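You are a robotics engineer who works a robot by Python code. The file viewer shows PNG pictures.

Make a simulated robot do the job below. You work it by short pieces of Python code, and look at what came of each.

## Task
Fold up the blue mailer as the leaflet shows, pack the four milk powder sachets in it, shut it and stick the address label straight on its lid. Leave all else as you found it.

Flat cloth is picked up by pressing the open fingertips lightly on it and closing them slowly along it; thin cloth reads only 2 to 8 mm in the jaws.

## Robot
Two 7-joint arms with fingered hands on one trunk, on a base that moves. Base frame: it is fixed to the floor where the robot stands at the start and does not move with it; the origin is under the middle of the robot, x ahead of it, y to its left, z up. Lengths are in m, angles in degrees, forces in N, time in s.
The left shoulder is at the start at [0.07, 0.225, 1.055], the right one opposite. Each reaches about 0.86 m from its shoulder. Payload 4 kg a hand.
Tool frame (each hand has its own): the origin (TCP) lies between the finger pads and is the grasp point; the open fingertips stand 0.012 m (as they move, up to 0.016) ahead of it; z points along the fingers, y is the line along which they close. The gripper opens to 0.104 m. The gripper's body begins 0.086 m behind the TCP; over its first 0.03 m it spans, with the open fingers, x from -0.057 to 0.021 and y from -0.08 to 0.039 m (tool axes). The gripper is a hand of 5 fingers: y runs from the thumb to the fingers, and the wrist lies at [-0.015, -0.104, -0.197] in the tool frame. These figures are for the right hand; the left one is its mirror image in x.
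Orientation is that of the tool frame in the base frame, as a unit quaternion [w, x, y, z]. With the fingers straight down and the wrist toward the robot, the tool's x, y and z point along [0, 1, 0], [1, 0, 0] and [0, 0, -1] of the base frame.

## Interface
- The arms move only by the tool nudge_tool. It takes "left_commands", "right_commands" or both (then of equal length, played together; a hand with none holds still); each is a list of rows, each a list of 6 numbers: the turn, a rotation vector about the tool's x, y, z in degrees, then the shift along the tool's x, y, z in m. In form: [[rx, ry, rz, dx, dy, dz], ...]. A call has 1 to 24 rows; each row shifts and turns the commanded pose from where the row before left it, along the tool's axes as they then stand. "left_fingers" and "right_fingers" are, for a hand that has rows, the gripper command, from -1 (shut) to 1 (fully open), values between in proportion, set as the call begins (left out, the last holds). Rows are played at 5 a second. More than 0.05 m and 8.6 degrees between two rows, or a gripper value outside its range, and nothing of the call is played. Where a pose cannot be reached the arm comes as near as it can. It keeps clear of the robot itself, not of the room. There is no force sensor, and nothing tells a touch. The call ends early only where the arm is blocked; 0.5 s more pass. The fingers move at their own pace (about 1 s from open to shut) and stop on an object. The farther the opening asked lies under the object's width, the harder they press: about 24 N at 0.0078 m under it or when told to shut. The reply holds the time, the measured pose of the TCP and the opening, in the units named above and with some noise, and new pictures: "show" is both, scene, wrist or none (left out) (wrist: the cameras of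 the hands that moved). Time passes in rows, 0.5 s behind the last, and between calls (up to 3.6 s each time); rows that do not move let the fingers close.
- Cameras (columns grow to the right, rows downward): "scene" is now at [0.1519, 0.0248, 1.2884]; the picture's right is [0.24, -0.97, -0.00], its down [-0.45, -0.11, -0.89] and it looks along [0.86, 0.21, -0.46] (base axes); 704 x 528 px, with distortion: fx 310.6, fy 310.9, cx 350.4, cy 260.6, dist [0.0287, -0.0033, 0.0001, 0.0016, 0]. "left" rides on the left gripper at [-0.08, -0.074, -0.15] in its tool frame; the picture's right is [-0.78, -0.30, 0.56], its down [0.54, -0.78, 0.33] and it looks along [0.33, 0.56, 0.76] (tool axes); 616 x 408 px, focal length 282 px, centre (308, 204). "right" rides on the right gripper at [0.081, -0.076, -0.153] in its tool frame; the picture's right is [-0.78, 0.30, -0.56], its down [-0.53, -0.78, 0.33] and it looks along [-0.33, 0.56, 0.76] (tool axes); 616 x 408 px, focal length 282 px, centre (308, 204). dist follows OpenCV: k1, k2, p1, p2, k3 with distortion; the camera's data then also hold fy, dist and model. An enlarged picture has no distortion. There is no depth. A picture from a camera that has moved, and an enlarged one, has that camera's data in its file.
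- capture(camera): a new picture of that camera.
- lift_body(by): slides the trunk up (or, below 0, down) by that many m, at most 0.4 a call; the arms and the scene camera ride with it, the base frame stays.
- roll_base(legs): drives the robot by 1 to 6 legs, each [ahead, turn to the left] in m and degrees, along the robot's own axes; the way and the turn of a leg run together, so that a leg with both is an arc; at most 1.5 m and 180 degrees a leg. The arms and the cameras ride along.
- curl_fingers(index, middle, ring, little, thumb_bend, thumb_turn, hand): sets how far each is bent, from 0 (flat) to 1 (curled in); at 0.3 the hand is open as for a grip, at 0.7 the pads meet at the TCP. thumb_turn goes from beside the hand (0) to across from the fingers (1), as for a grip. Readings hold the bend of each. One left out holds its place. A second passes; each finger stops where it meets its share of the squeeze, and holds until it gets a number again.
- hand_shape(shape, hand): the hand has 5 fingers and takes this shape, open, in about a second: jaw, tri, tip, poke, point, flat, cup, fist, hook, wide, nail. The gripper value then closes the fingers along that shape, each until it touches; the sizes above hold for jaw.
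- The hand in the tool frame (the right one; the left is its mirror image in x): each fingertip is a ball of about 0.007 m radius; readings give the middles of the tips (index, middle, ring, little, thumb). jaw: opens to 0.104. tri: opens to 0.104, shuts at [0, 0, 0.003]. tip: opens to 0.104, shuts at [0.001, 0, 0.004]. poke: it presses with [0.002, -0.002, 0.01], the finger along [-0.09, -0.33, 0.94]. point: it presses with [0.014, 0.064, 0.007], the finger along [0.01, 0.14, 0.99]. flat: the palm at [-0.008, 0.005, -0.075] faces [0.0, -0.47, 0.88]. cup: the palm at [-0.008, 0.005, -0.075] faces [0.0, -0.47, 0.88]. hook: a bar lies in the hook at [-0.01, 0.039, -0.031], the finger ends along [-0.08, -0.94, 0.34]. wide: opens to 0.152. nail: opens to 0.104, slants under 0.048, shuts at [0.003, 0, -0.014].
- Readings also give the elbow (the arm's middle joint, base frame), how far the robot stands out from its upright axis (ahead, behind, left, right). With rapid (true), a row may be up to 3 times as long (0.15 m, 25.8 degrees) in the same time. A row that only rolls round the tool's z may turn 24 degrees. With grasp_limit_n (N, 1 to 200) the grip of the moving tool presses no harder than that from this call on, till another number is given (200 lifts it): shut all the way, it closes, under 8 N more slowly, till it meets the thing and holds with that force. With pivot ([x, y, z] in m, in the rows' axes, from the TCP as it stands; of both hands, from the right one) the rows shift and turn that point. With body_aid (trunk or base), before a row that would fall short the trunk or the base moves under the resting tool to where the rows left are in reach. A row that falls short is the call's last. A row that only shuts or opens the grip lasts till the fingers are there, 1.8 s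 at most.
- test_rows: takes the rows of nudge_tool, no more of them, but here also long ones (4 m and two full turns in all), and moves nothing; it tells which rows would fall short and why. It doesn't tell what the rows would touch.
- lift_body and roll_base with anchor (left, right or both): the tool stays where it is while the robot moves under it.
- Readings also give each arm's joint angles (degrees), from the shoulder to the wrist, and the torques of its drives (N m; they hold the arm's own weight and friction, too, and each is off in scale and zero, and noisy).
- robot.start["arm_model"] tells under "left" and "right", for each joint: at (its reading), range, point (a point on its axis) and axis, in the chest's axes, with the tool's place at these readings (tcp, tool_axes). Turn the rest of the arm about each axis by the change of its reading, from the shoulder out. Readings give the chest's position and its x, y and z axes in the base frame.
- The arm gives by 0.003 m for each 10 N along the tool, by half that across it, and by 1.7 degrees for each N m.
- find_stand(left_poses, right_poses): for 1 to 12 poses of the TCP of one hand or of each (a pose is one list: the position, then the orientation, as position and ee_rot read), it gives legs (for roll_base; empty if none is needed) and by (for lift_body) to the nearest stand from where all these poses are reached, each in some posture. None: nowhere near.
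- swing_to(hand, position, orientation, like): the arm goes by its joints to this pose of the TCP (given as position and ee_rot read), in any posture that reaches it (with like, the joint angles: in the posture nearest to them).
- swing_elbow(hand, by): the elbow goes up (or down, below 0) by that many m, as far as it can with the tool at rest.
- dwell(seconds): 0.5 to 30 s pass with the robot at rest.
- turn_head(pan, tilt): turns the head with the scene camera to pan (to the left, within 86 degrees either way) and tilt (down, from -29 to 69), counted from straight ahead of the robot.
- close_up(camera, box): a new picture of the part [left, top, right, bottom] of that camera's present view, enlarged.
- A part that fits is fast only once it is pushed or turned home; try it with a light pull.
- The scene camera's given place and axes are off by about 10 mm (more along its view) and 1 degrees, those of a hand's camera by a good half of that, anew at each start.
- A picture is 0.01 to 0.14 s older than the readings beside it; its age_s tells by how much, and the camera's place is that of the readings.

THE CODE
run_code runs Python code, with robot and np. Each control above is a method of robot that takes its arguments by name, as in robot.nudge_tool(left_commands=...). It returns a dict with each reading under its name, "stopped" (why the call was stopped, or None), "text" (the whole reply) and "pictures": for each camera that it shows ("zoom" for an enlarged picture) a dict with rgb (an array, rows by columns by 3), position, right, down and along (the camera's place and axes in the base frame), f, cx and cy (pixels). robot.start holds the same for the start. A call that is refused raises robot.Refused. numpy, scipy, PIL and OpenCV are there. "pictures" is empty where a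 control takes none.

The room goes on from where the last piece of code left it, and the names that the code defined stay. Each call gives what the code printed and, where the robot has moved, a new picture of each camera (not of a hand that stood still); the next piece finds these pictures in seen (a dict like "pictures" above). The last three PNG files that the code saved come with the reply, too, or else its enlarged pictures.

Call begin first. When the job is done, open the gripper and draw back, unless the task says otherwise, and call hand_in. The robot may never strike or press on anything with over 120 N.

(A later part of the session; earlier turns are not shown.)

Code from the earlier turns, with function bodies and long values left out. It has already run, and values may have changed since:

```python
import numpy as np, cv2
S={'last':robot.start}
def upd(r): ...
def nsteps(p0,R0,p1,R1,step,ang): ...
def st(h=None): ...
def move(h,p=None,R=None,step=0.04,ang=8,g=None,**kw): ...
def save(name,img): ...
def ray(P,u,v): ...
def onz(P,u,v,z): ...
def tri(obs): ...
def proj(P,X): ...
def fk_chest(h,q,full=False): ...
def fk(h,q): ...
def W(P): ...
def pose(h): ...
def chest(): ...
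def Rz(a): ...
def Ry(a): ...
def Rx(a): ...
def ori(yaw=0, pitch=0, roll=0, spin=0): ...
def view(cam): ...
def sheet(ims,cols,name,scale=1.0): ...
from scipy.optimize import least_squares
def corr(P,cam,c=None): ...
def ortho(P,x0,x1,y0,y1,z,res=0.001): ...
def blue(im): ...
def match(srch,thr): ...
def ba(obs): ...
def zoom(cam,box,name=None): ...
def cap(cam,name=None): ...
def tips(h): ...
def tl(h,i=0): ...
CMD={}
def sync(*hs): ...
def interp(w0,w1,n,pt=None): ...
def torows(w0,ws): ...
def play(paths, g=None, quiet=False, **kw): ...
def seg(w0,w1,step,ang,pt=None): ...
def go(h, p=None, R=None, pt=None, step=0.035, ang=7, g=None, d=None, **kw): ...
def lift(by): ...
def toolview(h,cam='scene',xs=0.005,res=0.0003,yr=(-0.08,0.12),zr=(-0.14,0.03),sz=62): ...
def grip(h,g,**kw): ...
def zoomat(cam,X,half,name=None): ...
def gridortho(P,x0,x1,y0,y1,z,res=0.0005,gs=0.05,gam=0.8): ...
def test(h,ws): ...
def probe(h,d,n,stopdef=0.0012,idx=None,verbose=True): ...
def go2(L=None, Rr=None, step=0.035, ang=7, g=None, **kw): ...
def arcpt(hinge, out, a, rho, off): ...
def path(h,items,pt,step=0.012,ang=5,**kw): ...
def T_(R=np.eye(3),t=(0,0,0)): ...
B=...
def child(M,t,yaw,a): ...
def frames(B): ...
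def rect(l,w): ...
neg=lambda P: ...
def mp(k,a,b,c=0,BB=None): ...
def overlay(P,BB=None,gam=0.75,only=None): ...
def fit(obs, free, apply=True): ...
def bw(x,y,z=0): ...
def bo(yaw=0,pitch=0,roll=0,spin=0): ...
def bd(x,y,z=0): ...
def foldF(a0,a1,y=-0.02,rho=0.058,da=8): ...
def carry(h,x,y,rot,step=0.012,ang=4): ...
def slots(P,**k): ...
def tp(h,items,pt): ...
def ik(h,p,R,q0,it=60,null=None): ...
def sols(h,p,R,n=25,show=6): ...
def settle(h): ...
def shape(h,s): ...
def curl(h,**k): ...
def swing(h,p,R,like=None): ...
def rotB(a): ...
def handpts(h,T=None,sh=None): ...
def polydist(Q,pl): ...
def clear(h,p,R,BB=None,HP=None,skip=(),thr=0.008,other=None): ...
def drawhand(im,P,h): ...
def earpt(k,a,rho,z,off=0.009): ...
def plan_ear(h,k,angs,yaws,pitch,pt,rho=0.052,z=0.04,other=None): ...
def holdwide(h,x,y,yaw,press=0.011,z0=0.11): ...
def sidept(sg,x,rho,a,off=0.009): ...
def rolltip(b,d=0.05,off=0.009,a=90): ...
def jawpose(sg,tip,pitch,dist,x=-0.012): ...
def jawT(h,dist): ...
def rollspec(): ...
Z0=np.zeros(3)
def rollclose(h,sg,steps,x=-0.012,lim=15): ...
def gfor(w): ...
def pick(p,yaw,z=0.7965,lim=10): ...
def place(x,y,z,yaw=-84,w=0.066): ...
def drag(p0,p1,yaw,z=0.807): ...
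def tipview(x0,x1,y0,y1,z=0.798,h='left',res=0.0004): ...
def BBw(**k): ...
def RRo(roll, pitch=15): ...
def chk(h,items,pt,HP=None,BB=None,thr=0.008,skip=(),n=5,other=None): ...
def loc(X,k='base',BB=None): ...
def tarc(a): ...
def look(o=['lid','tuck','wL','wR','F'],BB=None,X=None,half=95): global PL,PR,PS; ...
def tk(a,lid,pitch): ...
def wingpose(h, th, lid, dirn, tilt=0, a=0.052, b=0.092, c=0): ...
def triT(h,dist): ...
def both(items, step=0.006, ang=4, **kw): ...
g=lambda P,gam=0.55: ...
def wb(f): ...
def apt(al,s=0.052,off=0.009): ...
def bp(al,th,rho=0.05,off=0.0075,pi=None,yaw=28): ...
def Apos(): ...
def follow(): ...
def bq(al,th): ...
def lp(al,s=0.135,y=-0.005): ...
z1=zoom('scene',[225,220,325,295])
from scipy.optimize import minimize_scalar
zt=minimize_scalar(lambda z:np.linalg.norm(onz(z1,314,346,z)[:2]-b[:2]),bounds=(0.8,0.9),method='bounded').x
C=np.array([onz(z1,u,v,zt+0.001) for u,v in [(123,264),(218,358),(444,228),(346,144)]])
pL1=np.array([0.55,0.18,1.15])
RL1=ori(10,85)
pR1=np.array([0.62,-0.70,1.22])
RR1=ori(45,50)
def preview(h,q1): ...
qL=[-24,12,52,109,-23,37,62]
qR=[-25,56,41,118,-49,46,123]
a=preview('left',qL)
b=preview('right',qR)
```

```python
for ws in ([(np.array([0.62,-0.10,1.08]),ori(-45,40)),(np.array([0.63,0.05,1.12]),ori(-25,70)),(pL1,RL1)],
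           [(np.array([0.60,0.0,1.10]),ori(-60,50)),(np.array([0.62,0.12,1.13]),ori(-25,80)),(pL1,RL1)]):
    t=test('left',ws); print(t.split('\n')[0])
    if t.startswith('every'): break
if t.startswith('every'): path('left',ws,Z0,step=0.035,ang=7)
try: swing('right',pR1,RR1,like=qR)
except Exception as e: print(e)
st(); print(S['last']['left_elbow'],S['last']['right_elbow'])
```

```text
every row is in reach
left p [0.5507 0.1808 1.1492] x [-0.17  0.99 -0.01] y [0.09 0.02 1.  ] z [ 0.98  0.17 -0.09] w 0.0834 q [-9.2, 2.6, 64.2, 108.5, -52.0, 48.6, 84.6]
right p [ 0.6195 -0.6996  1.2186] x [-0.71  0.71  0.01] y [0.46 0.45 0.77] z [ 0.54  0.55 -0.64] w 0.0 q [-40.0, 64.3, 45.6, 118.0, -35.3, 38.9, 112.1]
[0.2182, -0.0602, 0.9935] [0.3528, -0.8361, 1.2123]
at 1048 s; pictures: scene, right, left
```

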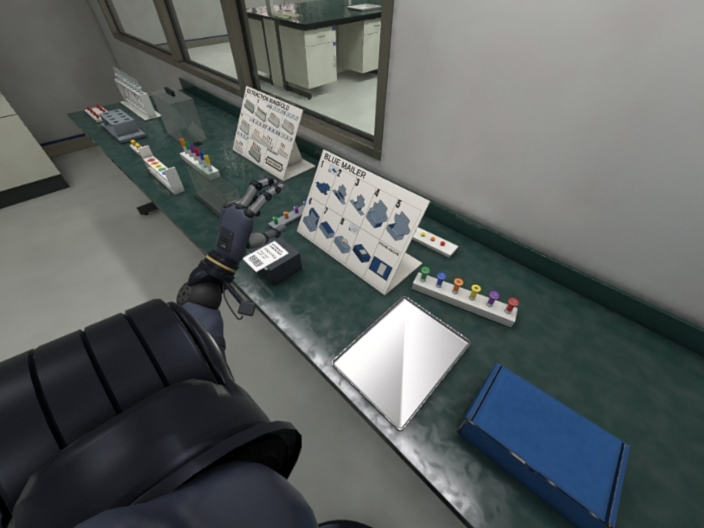

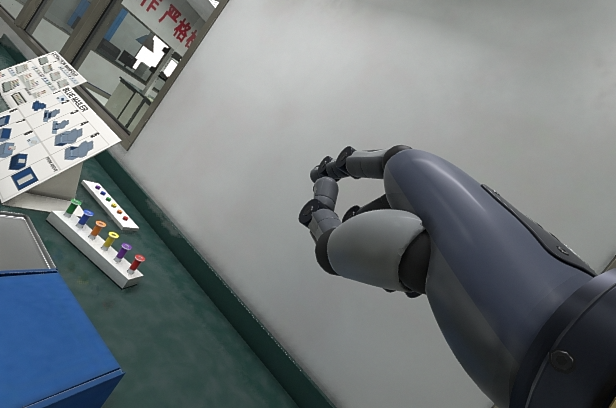

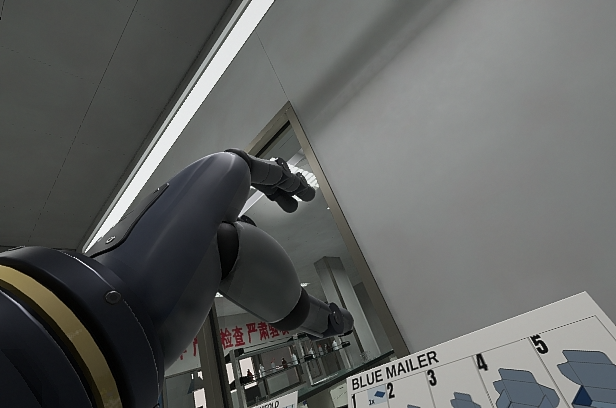

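```python
z2=zoom('scene',[322,226,410,292]); save('b.png',z2['rgb'])
lift(-0.20); st(); print(S['last']['left_elbow'],S['last']['right_elbow'])
z3=zoomat('scene',np.array([0.80,0.14,0.82]),40); save('c.png',z3['rgb'])
```

```text
left p [0.551  0.1812 0.9516] x [-0.17  0.99 -0.01] y [0.09 0.02 1.  ] z [ 0.98  0.17 -0.09] w 0.0834 q [-9.1, 2.7, 64.3, 108.7, -52.3, 48.5, 85.0]
right p [ 0.6193 -0.6987  1.0201] x [-0.71  0.7   0.  ] y [0.45 0.45 0.77] z [ 0.54  0.55 -0.64] w 0.0 q [-40.6, 64.6, 46.0, 118.1, -34.8, 38.7, 111.9]
[0.2235, -0.0637, 0.7931] [0.3551, -0.8379, 1.0143]
at 1051 s; pictures: scene, right, left, b.png, c.png
```

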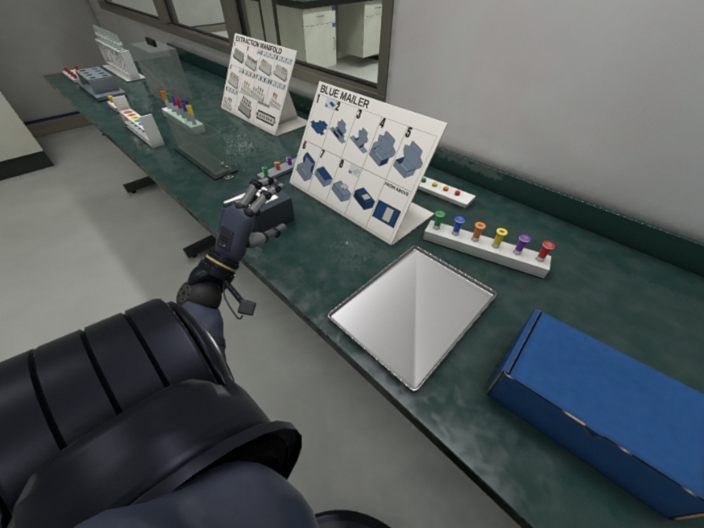

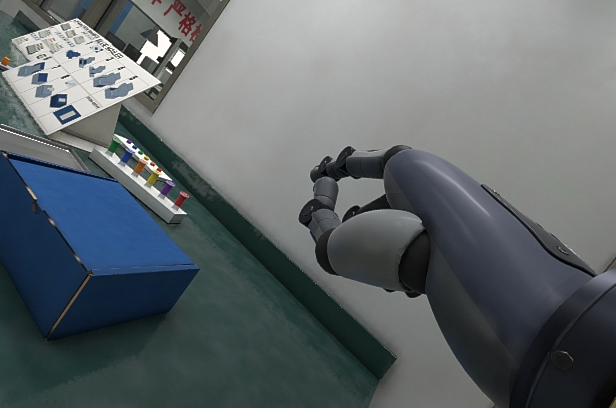

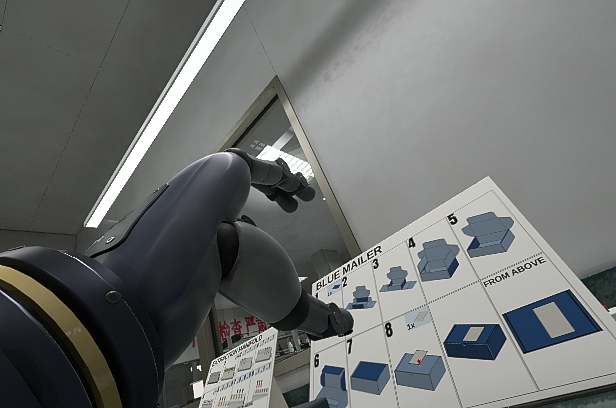

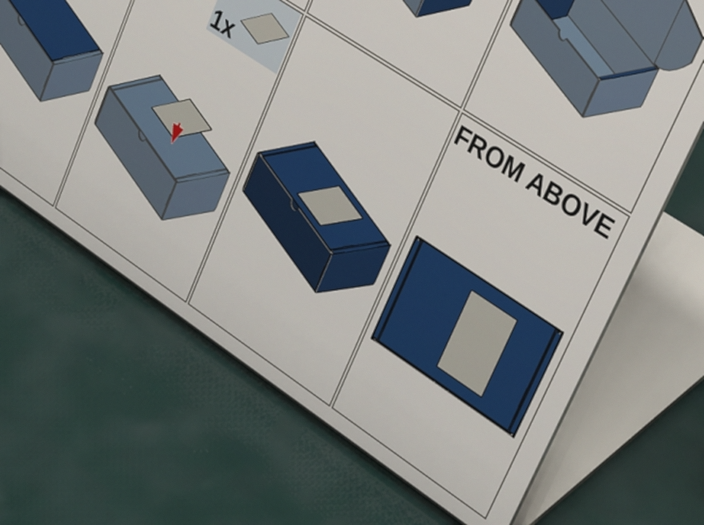

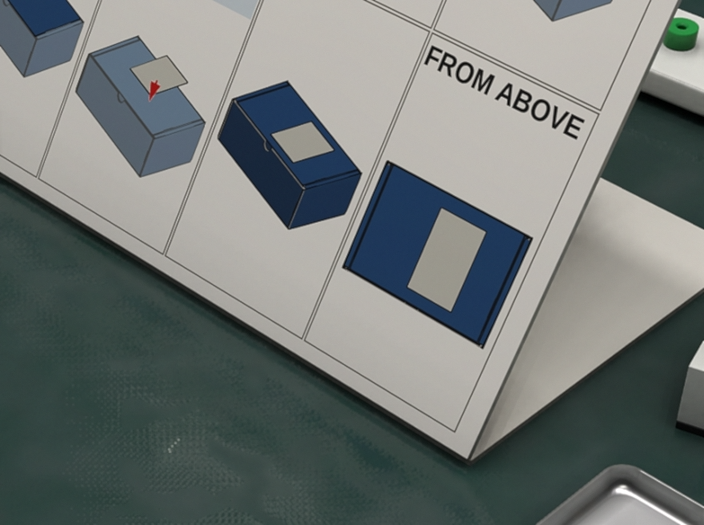

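```python
Hm=cv2.getPerspectiveTransform(np.float32([(388,161),(531,237),(483,347),(344,267)]),np.float32([(0.079,0.123),(0.079,-0.123),(-0.079,-0.123),(-0.079,0.123)]))
Lc=cv2.perspectiveTransform(np.float32([[(441,209),(485,232),(449,311),(408,286)]]),Hm)[0]; print(Lc.round(4),Lc.mean(0))
zl=zoom('left',[440,270,616,390]); save('c.png',zl['rgb'])
RG=ori(-1.2+8,88)
ws=[(np.array([0.47,0.25,0.92]),RG),(np.array([0.47,0.372,0.86]),RG),(np.array([0.539,0.379,0.853]),RG)]
print(test('left',ws).split('\n')[0]); print(chest()[0])
```

```text
[[ 0.0555  0.0172]
 [ 0.0563 -0.0579]
 [-0.0597 -0.0551]
 [-0.0577  0.0177]] [-0.0014 -0.0195]
every row is in reach
[ 0.1745 -0.364   1.1196]
at 1051 s; pictures: scene, c.png
```

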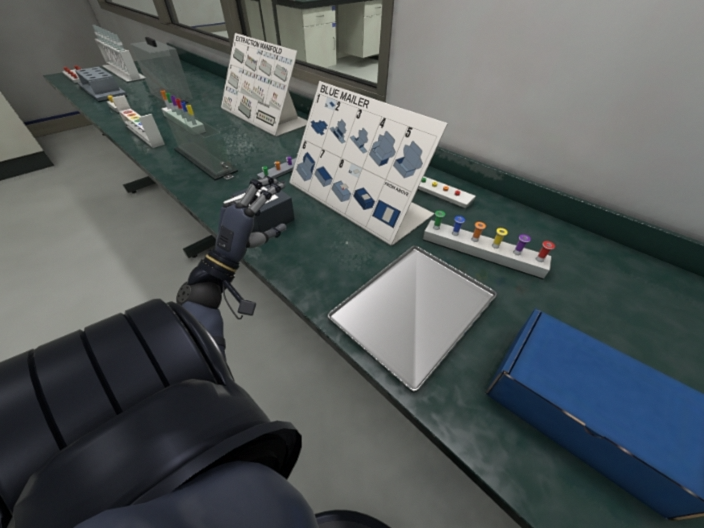

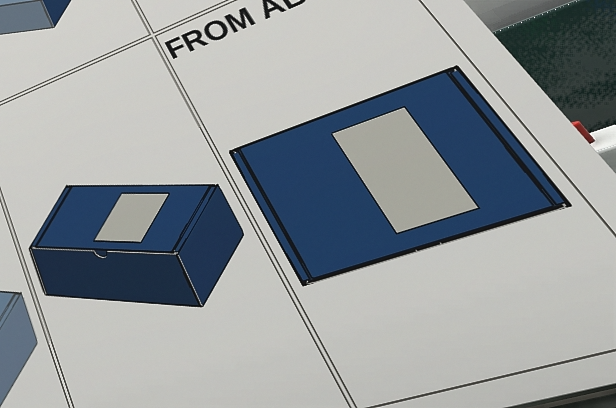

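```python
ws=[(np.array([0.50,0.28,0.97]),ori(10,60)),(np.array([0.50,0.40,0.95]),ori(10,35))]
t=test('left',ws); print(t.split('\n')[0])
if t.startswith('every'): path('left',ws,Z0,step=0.035,ang=7,g={'left':gfor(0.034)})
st(); PL=cap('left'); LC=np.array([0.589,0.379,0.853])
zl1=zoomat('left',LC,75); save('b.png',zl1['rgb']); zs1=zoomat('scene',LC,30); save('a.png',zs1['rgb'])
```

```text
every row is in reach
left p [0.5    0.4002 0.9499] x [-0.18  0.98  0.  ] y [0.81 0.15 0.57] z [ 0.56  0.1  -0.82] w 0.0344 q [-48.8, 53.7, 74.2, 77.3, -65.4, 48.5, 126.0]
right p [ 0.6189 -0.6989  1.02  ] x [-0.71  0.71  0.  ] y [0.45 0.45 0.77] z [ 0.54  0.55 -0.64] w 0.0 q [-40.5, 64.7, 46.1, 118.0, -34.8, 38.7, 112.0]
at 1053 s; pictures: scene, left, b.png, a.png
```

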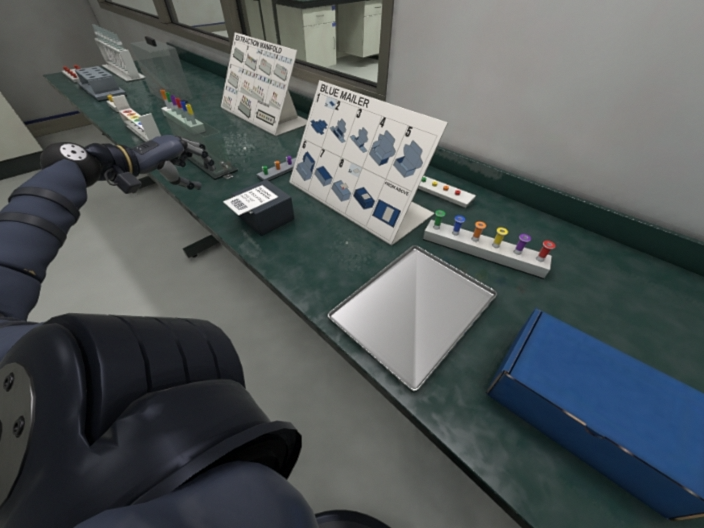

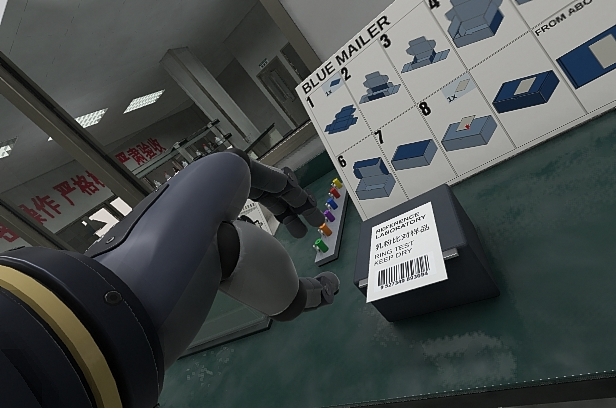

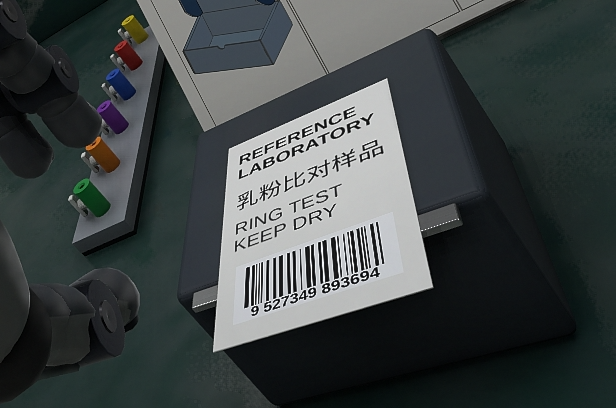

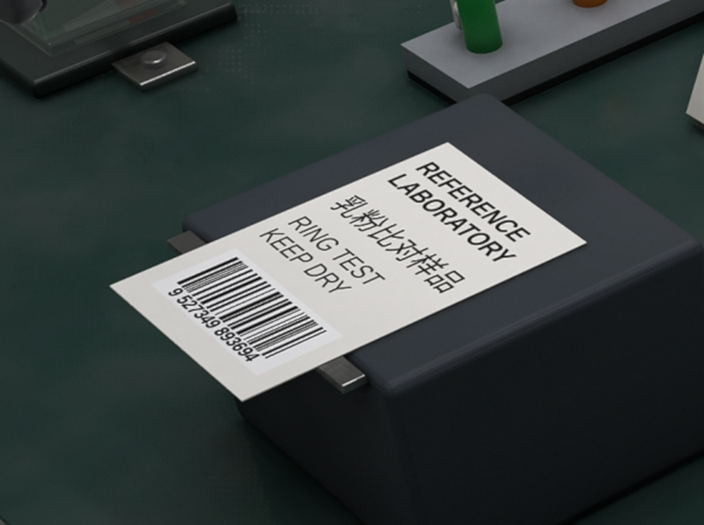

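```python
from scipy.spatial.transform import Rotation as Rot
def lcorn(c,R,L=0.114,Wd=0.076): return np.array([c+R@[a*L/2,b*Wd/2,0] for a,b in((-1,1),(-1,-1),(1,-1),(1,1))])  # near-left, near-right, far-right, far-left
def lfit(views,c0,R0,free6=False,size=False):
    def unp(x):
        R=Rot.from_rotvec(x[3:6] if free6 else [0,0,x[3]]).as_matrix()@R0
        return x[:3],R,(x[-2:] if size else (0.114,0.076))
    def res(x):
        c,R,s=unp(x); X=lcorn(c,R,*s); o=[]
        for P,uv in views:
            for i,p in enumerate(uv):
                if p is not None: o+=list((proj(P,X[i])[0]-p)/P['f']*np.linalg.norm(X[i]-P['position'])*1000)
        return np.array(o)
    x0=np.r_[c0,np.zeros(3 if free6 else 1),[0.114,0.076] if size else []]
    s=least_squares(res,x0,x_scale=0.01); c,R,sz=unp(s.x)
    print('c',c.round(4),'ypr',Rot.from_matrix(R).as_euler('ZYX',degrees=True).round(1),'size',np.round(sz,4),'res',s.fun.round(1)); return c,R
vS=(zs1,[(110,286),(245,401),(586,242),(449,142)]); vL=(zl1,[(213,352),(433,288),(387,78),(229,149)]); v0=(z1,[(123,264),(218,358),(444,228),(346,144)])
lfit([vL],LC,np.eye(3)); lfit([vS],LC,np.eye(3)); lfit([vS,v0],LC,np.eye(3),size=True); Lc,LR=lfit([vS,vL,v0],LC,np.eye(3),size=True)
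print(onz(zl1,458,218,Lc[2]-0.002),onz(zl1,194,306,Lc[2]-0.002))
```

```text
c [0.5877 0.3785 0.8548] ypr [-1.5  0.   0. ] size [0.114 0.076] res [-0.2 -0.   0.1 -0.3  0.2  0.2 -0.1  0. ]
c [0.5892 0.379  0.854 ] ypr [-1.1  0.   0. ] size [0.114 0.076] res [ 0.3 -0.  -0.3 -0.1  0.5  0.1 -0.4  0. ]
c [0.5879 0.3763 0.8559] ypr [-1.2  0.   0. ] size [0.1134 0.0756] res [ 0.3 -0.1 -0.5 -0.1  0.3  0.2 -0.5  0.1  0.1  0.1  0.   0.   0.2 -0.2  0.1 -0. ]
c [0.589  0.3789 0.8538] ypr [-1.3  0.   0. ] size [0.1141 0.076 ] res [ 0.2  0.2 -0.7  0.2  0.4  0.5 -0.3  0.4  0.3 -0.3  0.1 -0.7 -0.   0.4 -0.   0.2 -0.2 -0.3 -0.3 -0.2  0.2 -0.4  0.2 -0.4]
[0.5567 0.3304 0.8518] [0.5593 0.4297 0.8518]
at 1053 s; pictures: none, as the robot has not moved
```

```python
RG=ori(-1.3+8,90); pG=np.array([0.5392,0.3798,0.8555])
ws=[(np.array([0.48,0.385,0.90]),ori(8,65)),(pG+[-0.035,-0.002,0],RG)]
t=test('left',ws+[(pG,RG)]); print(t.split('\n')[0])
if t.startswith('every'): path('left',ws,Z0,step=0.025,ang=7)
st(); print(S['last']['left_elbow'],(pose('left')[0]-CMD['left'][0]).round(4),tips('left').round(4))
def ldraw(P,c,R):
    im=g(P,0.7); cv2.polylines(im,[(proj(P,lcorn(c,R))*8).astype(np.int32)],True,(255,220,0),1,cv2.LINE_AA,3); return im
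zl2=zoomat('left',[0.54,0.379,0.853],80); save('b.png',ldraw(zl2,Lc,LR)); zs2=zoomat('scene',[0.54,0.379,0.853],35); save('a.png',ldraw(zs2,Lc,LR))
```

```text
every row is in reach
left p [0.5041 0.3779 0.8566] x [-0.12  0.99  0.01] y [ 0.   -0.01  1.  ] z [0.99 0.12 0.  ] w 0.0344 q [1.3, 41.0, 70.2, 28.7, -37.3, 89.8, 62.6]
right p [ 0.6196 -0.6989  1.0199] x [-0.71  0.71  0.  ] y [0.45 0.45 0.77] z [ 0.54  0.55 -0.64] w 0.0 q [-40.5, 64.7, 46.1, 118.0, -34.8, 38.7, 112.0]
[0.2329, 0.1443, 0.8831] [-0.0001  0.0001  0.0011] [[0.5097 0.3692 0.8801]
 [0.5066 0.3874 0.8809]
 [0.4461 0.3946 0.8495]
 [0.4385 0.406  0.8493]
 [0.5067 0.3781 0.8317]]
at 1055 s; pictures: scene, left, b.png, a.png
```

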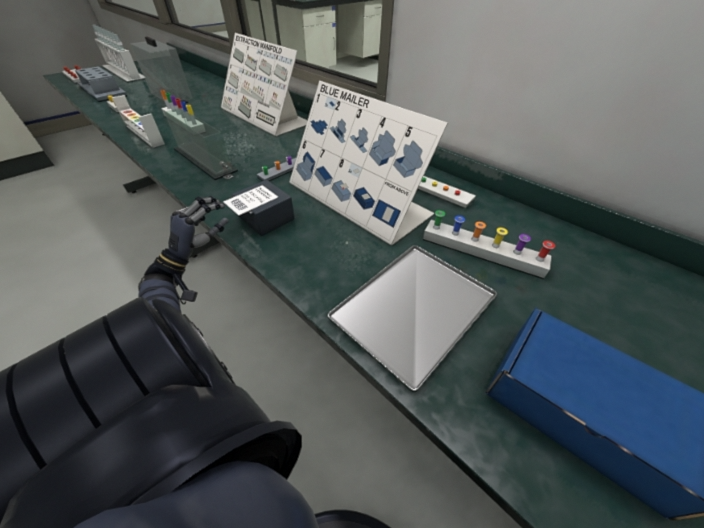

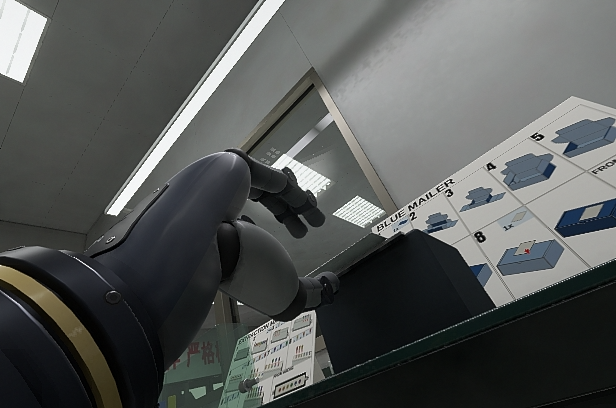

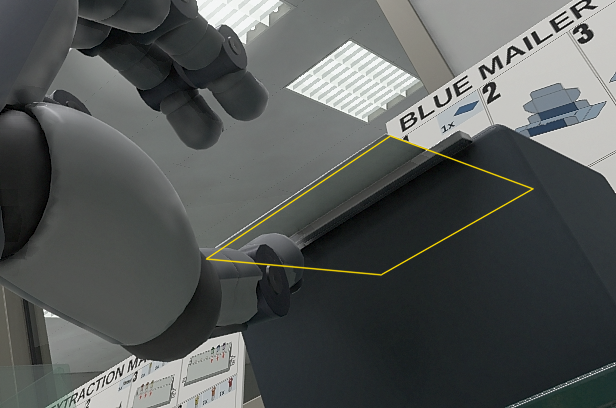

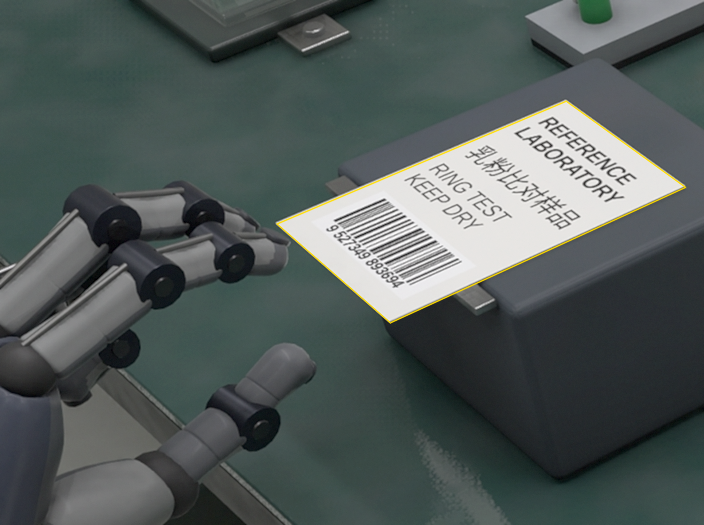

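```python
pG=np.array([0.5398,0.3798,0.8555])
go('left',pG,step=0.008); print((pose('left')[0]-CMD['left'][0]).round(4),tips('left')[[0,1,4]].round(4))
grip('left',gfor(0.012)); grip('left',-1,grasp_limit_n=12); print(S['last']['left_width'],S['last']['left_fingertips'],tips('left')[[0,1,4]].round(4))
zl2=zoomat('left',[0.55,0.379,0.853],90); save('b.png',ldraw(zl2,Lc,LR)); zs2=zoomat('scene',[0.56,0.379,0.853],35); save('a.png',ldraw(zs2,Lc,LR))
```

```text
[-0.0007  0.0008  0.0015] [[0.5447 0.372  0.8806]
 [0.5417 0.3902 0.8812]
 [0.5417 0.3808 0.8321]]
0.0001 [[-0.0091, 0.0056, 0.0043], [0.0076, 0.0056, 0.0039], [0.0253, -0.0069, -0.0562], [0.0364, -0.008, -0.0621], [-0.001, -0.0061, 0.0034]] [[0.5445 0.3721 0.8623]
 [0.5421 0.3886 0.8623]
 [0.5426 0.3801 0.8506]]
at 1059 s; pictures: scene, left, b.png, a.png
```

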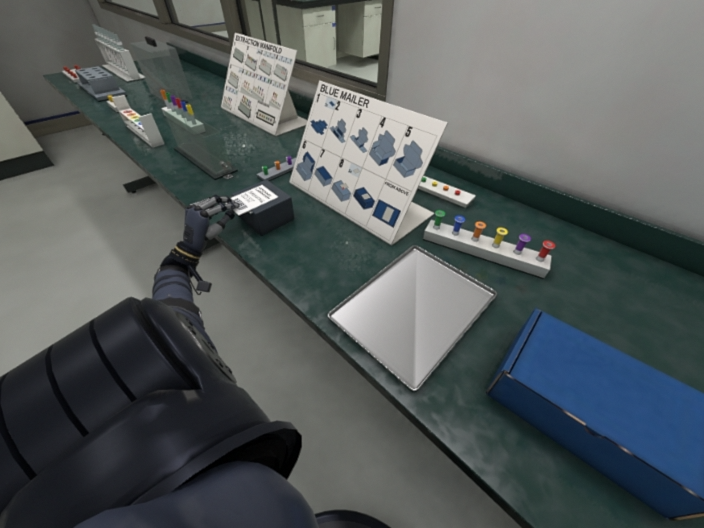

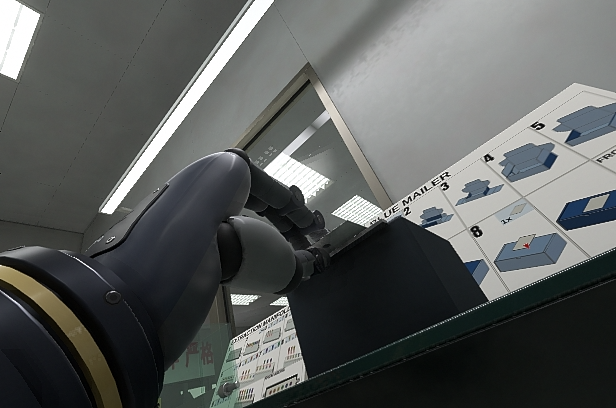

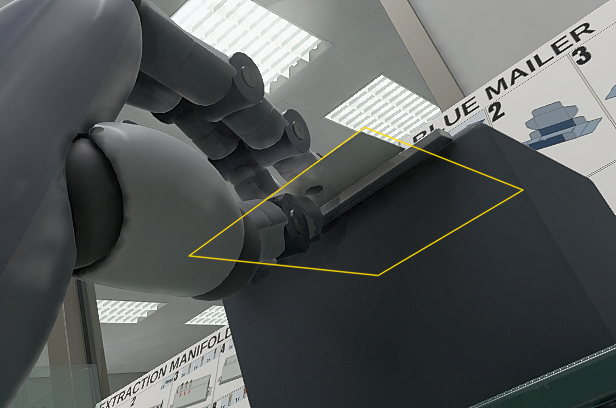

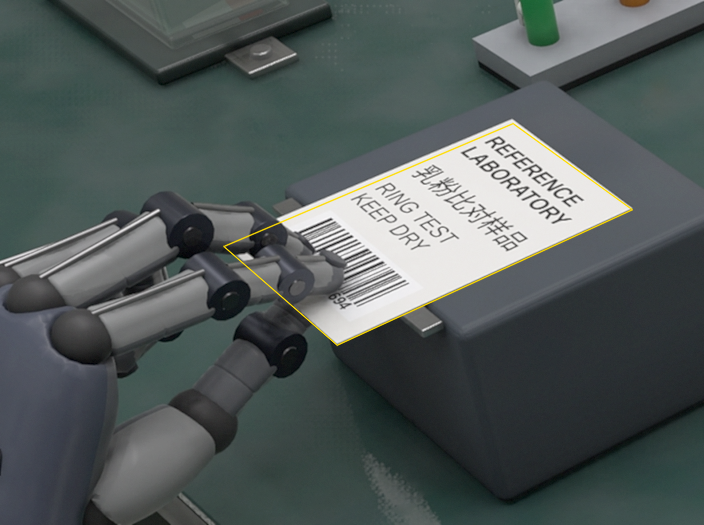

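```python
go('left',d=[-0.003,0,0.010],R=ori(6.7,87),step=0.002); print((pose('left')[0]-CMD['left'][0]).round(4))
zl2=zoomat('left',[0.55,0.379,0.86],90); save('b.png',g(zl2,0.6)); zs2=zoomat('scene',[0.56,0.379,0.853],35); save('a.png',ldraw(zs2,Lc,LR))
```

```text
[-0.0017 -0.0001 -0.0005]
at 1061 s; pictures: scene, left, b.png, a.png
```

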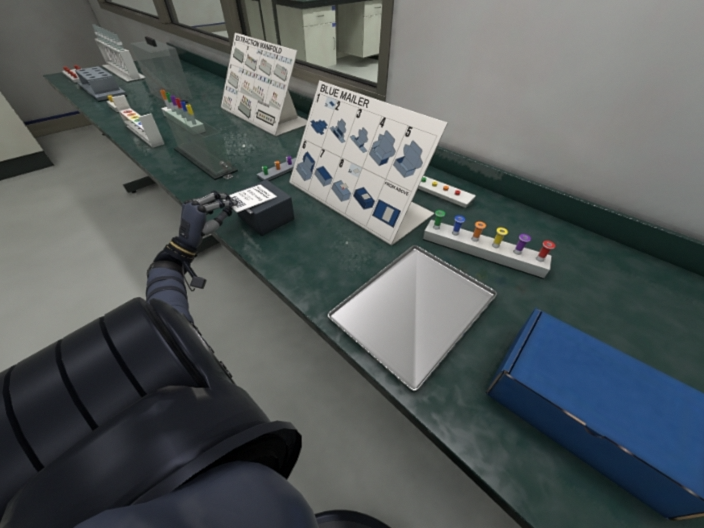

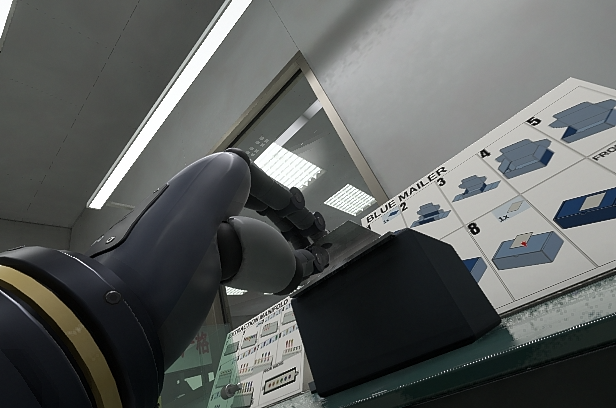

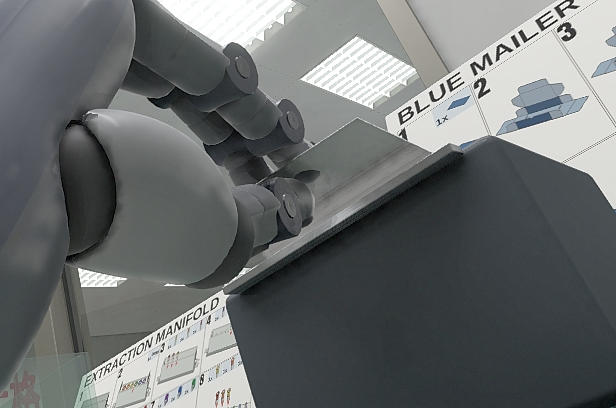

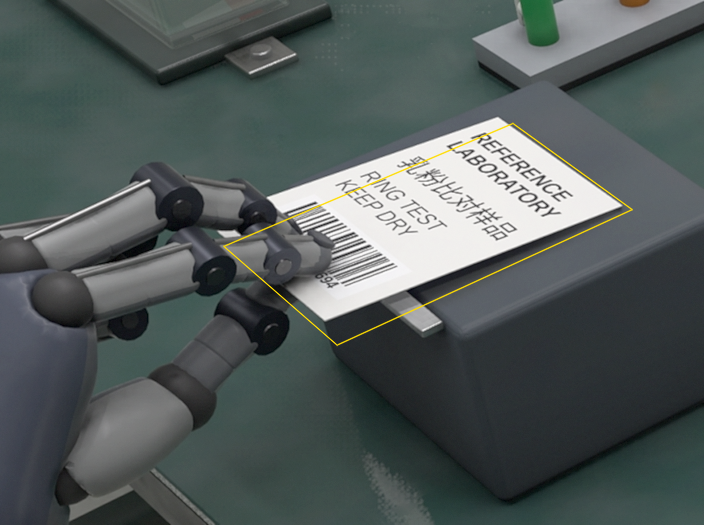

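```python
go('left',d=[-0.006,-0.003,0.03],R=ori(6.7,90),step=0.005); go('left',d=[-0.01,-0.03,0.04],step=0.012)
zl2=zoomat('left',pose('left')[0]+[0.03,0,0],100); save('b.png',g(zl2,0.6)); zs2=zoomat('scene',pose('left')[0]+[0.04,0,0],40); save('a.png',g(zs2,0.7)); st()
```

```text
left p [0.519  0.3463 0.9363] x [-0.12  0.99  0.  ] y [ 0. -0.  1.] z [ 0.99  0.12 -0.  ] w 0.0001 q [-3.3, 29.5, 71.7, 64.9, -39.4, 70.1, 77.0]
right p [ 0.6201 -0.6987  1.0197] x [-0.71  0.71  0.  ] y [0.45 0.45 0.77] z [ 0.54  0.55 -0.64] w 0.0 q [-40.6, 64.7, 46.1, 118.0, -34.8, 38.7, 112.0]
at 1064 s; pictures: scene, left, b.png, a.png
```

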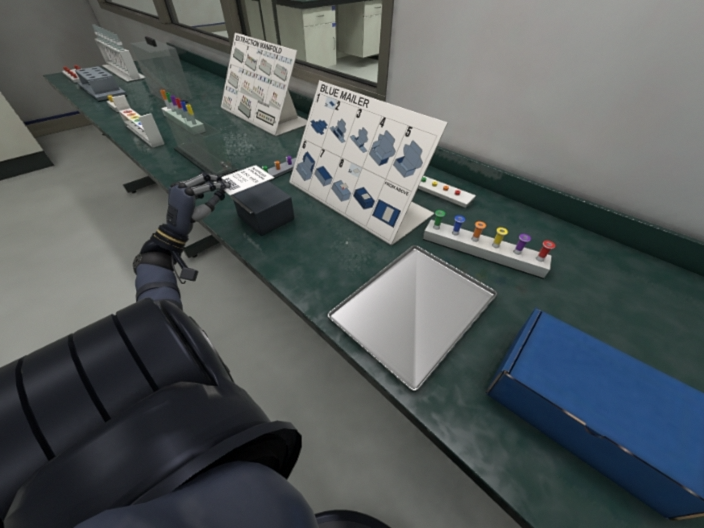

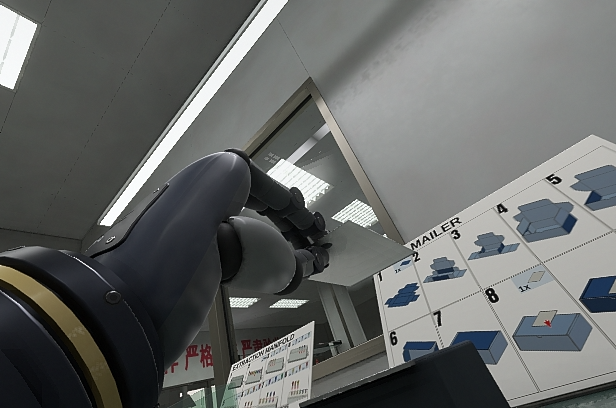

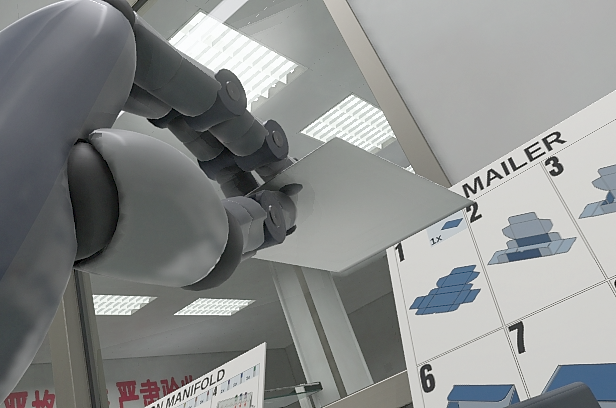

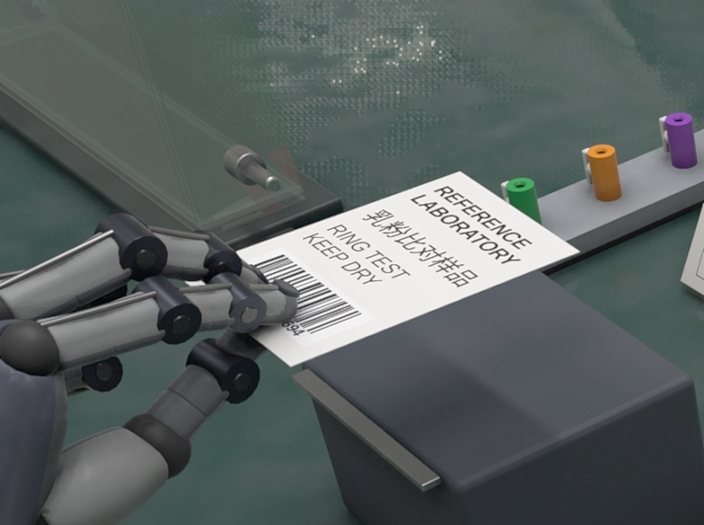

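```python
p,R=pose('left')
c,Rl=lfit([(zs2,[None,(292,365),(581,252),(461,171)]),(zl2,[None,(336,137),(476,203),(335,272)])],p+[0.05,0,0],Rz(-1.3),free6=True)
LH=(R.T@(c-p),R.T@Rl); print(LH[0].round(4),LH[1].round(3))
def handfor(c,Rl): R=Rl@LH[1].T; return c-R@LH[0],R
def labpose(tilt,h,dx=0,dy=0):
    # label tilted (near end up) about its far edge, which is h above the lid's plane
    Rl=Rz(B['rot'])@Ry(tilt); far=bw(0.056+dx,-0.0195+dy,0.082+h); return far-Rl@[0.057,0,0],Rl
HL=handpts('left')
for t in (12,15,18,21):
    p_,R_=handfor(*labpose(t,0)); print(t,clear('left',p_,R_,HP=HL,thr=0.012),p_.round(3))
pT,RT_=handfor(*labpose(16,0.03)); _=sols('left',pT,RT_,n=15,show=5)
```

```text
c [0.5701 0.3482 0.9332] ypr [0.8 2.4 2.7] size [0.114 0.076] res [ 0.2  0.3 -0.5 -0.1 -1.1 -0.9  0.  -0.4 -0.7  0.5  2.5  0.2]
[-0.0042 -0.0029  0.051 ] [[-0.106  0.993 -0.048]
 [-0.039  0.045  0.998]
 [ 0.994  0.108  0.034]]
12 ['F-t2 -1', 'lid-t2 3', 'tuck-t2 3'] [ 0.642 -0.429  0.887]
15 ['F-t2 5', 'lid-t2 10', 'tuck-t2 10'] [ 0.644 -0.429  0.893]
18 ['F-t2 12'] [ 0.645 -0.429  0.898]
21 [] [ 0.647 -0.429  0.904]
  margin 23 [ 23.   0. -77. 100. -90. -87.  77.] elbow [ 0.38 -0.16  0.81]
  margin 23 [  22.    0.  -77.  100.   90.   87. -103.] elbow [ 0.38 -0.16  0.81]
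  margin 5 [ -11.  -18.  -46.  100. -129.  -50.   91.] elbow [ 0.2  -0.25  0.81]
  margin 2 [  47.    1. -100.  100.  -68. -113.   82.] elbow [ 0.49 -0.15  0.89]
  margin 1 [ -15.  -22.  -43.  100. -137.  -45.   96.] elbow [ 0.18 -0.27  0.82]
at 1064 s; pictures: none, as the robot has not moved
```

```python
go('left',[0.53,0.22,0.96],step=0.02)
lift(0.15); upd(robot.turn_head(pan=0,tilt=55)); st(); print(chest()[0])
pT,RT_=handfor(*labpose(15,0.04)); _=sols('left',pT,RT_,n=20,show=6)
ws=[(np.array([0.62,0.0,1.06]),ori(-10,85)),(np.array([0.66,-0.25,0.99]),ori(-5,80)),(pT,RT_)]
print(test('left',ws+[handfor(*labpose(15,0.0))]).split('\n')[0])
```

```text
left p [0.5296 0.2188 1.1092] x [-0.12  0.99  0.  ] y [ 0. -0.  1.] z [ 0.99  0.12 -0.  ] w 0.0001 q [-7.5, 9.2, 68.7, 99.0, -44.6, 56.9, 83.2]
right p [ 0.6194 -0.7001  1.1693] x [-0.71  0.71  0.  ] y [0.45 0.45 0.77] z [ 0.54  0.55 -0.64] w 0.0 q [-40.6, 64.8, 46.2, 118.0, -34.6, 38.7, 112.0]
[ 0.176  -0.3645  1.2679]
  margin 18 [   6.   -5.  -63.   73. -114.  -80.  106.] elbow [ 0.29 -0.19  0.94]
  margin 16 [   3.   -7.  -58.   73. -119.  -76.  108.] elbow [ 0.27 -0.2   0.94]
  margin 14 [   0.   -9.  -54.   73. -124.  -73.  110.] elbow [ 0.26 -0.21  0.94]
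  margin 7 [  -8.  -16.  -41.   73. -141.  -65.  118.] elbow [ 0.22 -0.24  0.96]
  margin 0 [-13. -23. -31.  73.  23.  60. -54.] elbow [ 0.19 -0.28  0.97]
  margin 0 [ -13.  -23.  -31.   73. -157.  -60.  126.] elbow [ 0.19 -0.28  0.97]
left hand would fall short: row 3 (row 3: the arm would meet the robot's body; short by 0.042 m and 4.0 degrees; another posture of the arm reaches the last pose; with body_aid the robot looks for a place from which the rows are in reach)
at 1069 s; pictures: scene, right, left
```

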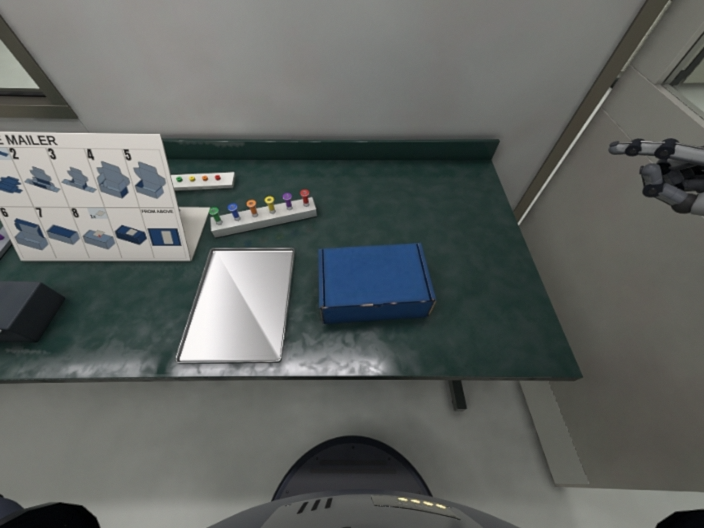

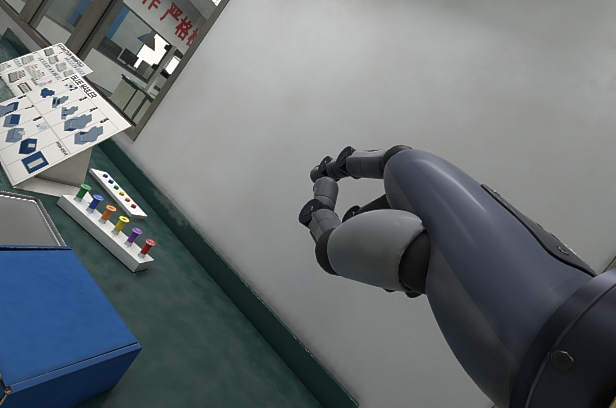

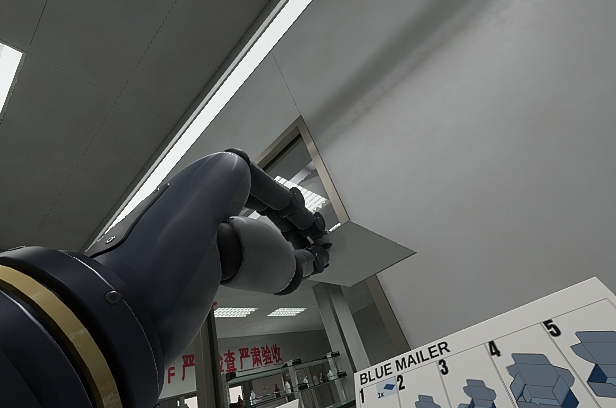

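```python
r=upd(robot.roll_base(legs=[[-0.12,0]])); print(r['stopped']); sync(); lift(-0.08); print(chest()[0]); st()
upd(robot.turn_head(pan=0,tilt=48))
pT,RT_=handfor(*labpose(15,0.04)); _=sols('left',pT,RT_,n=20,show=6)
ws=[(np.array([0.56,0.0,1.02]),ori(-10,85)),(np.array([0.63,-0.25,0.97]),ori(-5,80)),(pT,RT_)]
print(test('left',ws+[handfor(*labpose(15,0.0))]).split('\n')[0])
```

```text
None
[ 0.0572 -0.3634  1.1877]
left p [0.4116 0.2191 1.0312] x [-0.12  0.99  0.  ] y [ 0. -0.  1.] z [ 0.99  0.12 -0.  ] w 0.0001 q [-7.6, 9.2, 68.7, 99.0, -44.4, 56.9, 83.1]
right p [ 0.5002 -0.7009  1.0898] x [-0.71  0.7   0.01] y [0.45 0.45 0.77] z [ 0.54  0.55 -0.64] w 0.0 q [-40.5, 64.8, 46.1, 117.9, -34.7, 38.8, 112.0]
  margin 22 [ 40.  -1. -85.  73. -73. -92. 100.] elbow [ 0.34 -0.17  0.94]
  margin 22 [ 40.  -1. -84.  73. -75. -91. 100.] elbow [ 0.34 -0.17  0.94]
  margin 21 [ 35.  -2. -78.  73. -80. -86.  99.] elbow [ 0.32 -0.17  0.92]
  margin 20 [ 44.  -1. -89.  73. 111.  95. -79.] elbow [ 0.36 -0.16  0.95]
  margin 20 [ 31.  -3. -71.  73. -87. -81.  98.] elbow [ 0.3  -0.18  0.91]
  margin 20 [ 30.  -3. -71.  73. -87. -81.  98.] elbow [ 0.3  -0.18  0.91]
left hand would fall short: row 3 (row 3: the arm would meet the robot's body; short by 0.064 m and 6.0 degrees; another posture of the arm reaches the last pose; with body_aid the robot looks for a place from which the rows are in reach)
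at 1074 s; pictures: scene, right, left
```

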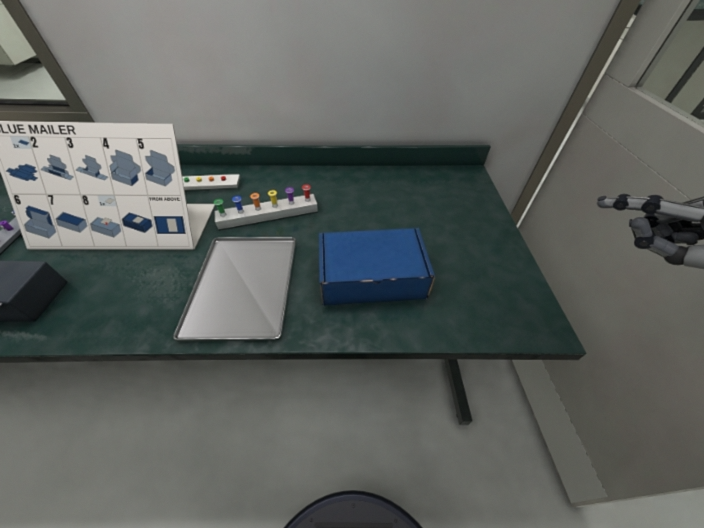

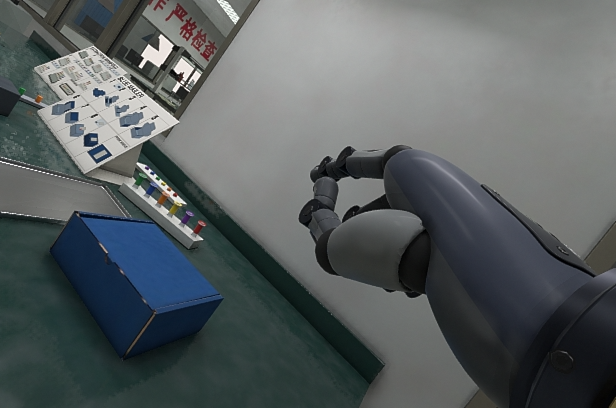

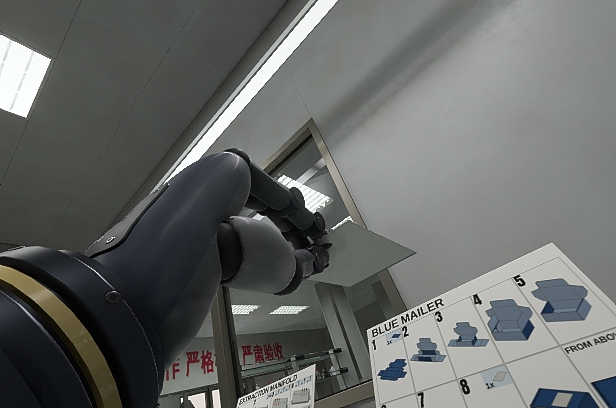

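```python
ws=[(np.array([0.54,0.02,1.02]),ori(-10,85)),(np.array([0.60,-0.18,0.99]),ori(-8,80))]
t=test('left',ws); print(t.split('\n')[0])
if t.startswith('every'):
    path('left',ws,Z0,step=0.025,ang=5); st(); print(S['last']['left_elbow'])
    upd(robot.swing_elbow(hand='left',by=0.12)); st(); print(S['last']['left_elbow'])
    print(test('left',[(pT,RT_),handfor(*labpose(15,0.0))]).split('\n')[0])
```

```text
every row is in reach
left p [ 0.6006 -0.1777  0.9884] x [ 0.14  0.99 -0.  ] y [ 0.17 -0.02  0.99] z [ 0.98 -0.14 -0.17] w 0.0001 q [-10.2, -4.2, 4.0, 115.1, -46.4, 17.8, 47.8]
right p [ 0.5003 -0.7008  1.0894] x [-0.71  0.71  0.  ] y [0.46 0.45 0.77] z [ 0.54  0.54 -0.64] w 0.0 q [-40.6, 64.8, 46.2, 117.9, -34.7, 38.8, 112.1]
[0.1223, -0.1388, 0.8642]
left p [ 0.6007 -0.1781  0.9881] x [ 0.14  0.99 -0.  ] y [ 0.17 -0.02  0.99] z [ 0.98 -0.14 -0.17] w 0.0001 q [-2.9, 33.2, -25.9, 115.1, 74.5, 33.2, -54.0]
right p [ 0.5005 -0.7014  1.0893] x [-0.71  0.71  0.  ] y [0.45 0.45 0.77] z [ 0.54  0.55 -0.64] w 0.0 q [-40.5, 64.8, 46.2, 117.9, -34.7, 38.8, 112.1]
[0.1197, 0.0599, 0.9079]
every row is in reach
at 1081 s; pictures: scene, left
```

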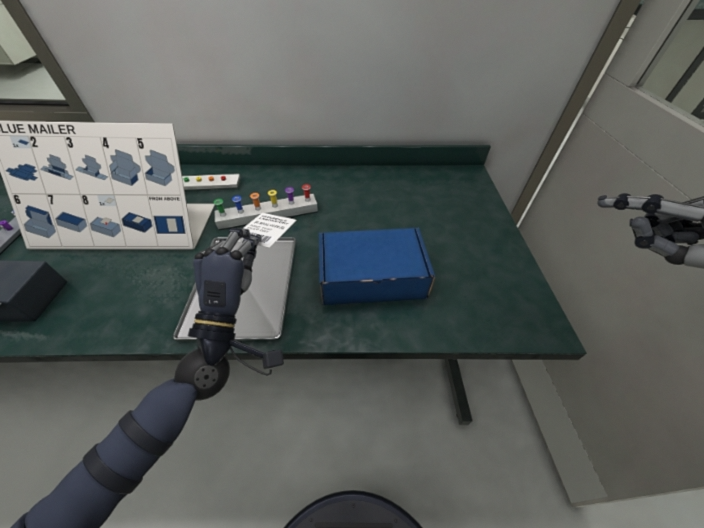

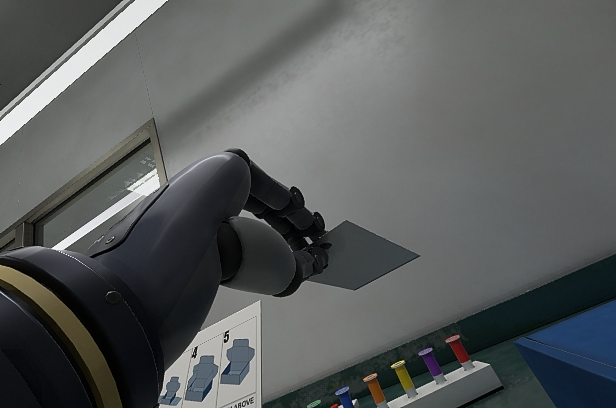

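```python
path('left',[(pT+[-0.01,0.06,0.02],RT_),(pT,RT_)],Z0,step=0.025,ang=5)
shape('right','tri'); grip('right',gfor(0.036)); settle('right'); HR=handpts('right'); HL=handpts('left')
T=np.array(S['last']['right_fingertips']); print(T); tB=(T[0]+T[4])/2
RB=Rz(B['rot'])@Ry(-15)@ori(81,0)
print((RB@(T[0]-T[4]))@Rz(B['rot']),(RB@(T[1]-T[4]))@Rz(B['rot']))
pB=bw(0.050,-0.0195,0.091)
lp_=handfor(*labpose(15,0))
print(clear('right',pB-RB@tB,RB,HP=HR,other=(lp_,HL),skip=['i3','t3','m3']))
itB=[(bw(0.0,-0.22,0.22),Rz(B['rot'])@Ry(-15)@ori(65,15)),(bw(0.06,-0.13,0.17),RB)]
print(tp('right',itB+[(pB+[0,0,0.03],RB),(pB,RB)],tB).split('\n')[0])
if chk('right',itB,tB,other=(CMD['left'],HL)): path('right',itB,tB,step=0.03,ang=7)
st()
```

```text
[[ 0.0084  0.0247  0.0042]
 [-0.0095  0.0249  0.0038]
 [-0.0252 -0.0068 -0.0556]
 [-0.0366 -0.0081 -0.0607]
 [ 0.0001 -0.0258  0.0027]]
[ 0.0001  0.0512 -0.0015] [0.0171 0.0486 0.0034]
[]
every row is in reach
right every row is in reach []
left p [ 0.6458 -0.428   0.9322] x [-0.2   0.98 -0.02] y [0.22 0.06 0.97] z [ 0.96  0.19 -0.23] w 0.0001 q [35.5, -1.9, -78.1, 72.4, 99.9, 86.4, -80.6]
right p [ 0.7659 -0.5302  0.9568] x [-0.96  0.08 -0.26] y [0.07 1.   0.04] z [ 0.26  0.02 -0.97] w 0.0338 q [71.4, 24.2, -52.0, 49.6, -90.1, 74.0, 104.3]
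at 1093 s; pictures: scene, right, left
```

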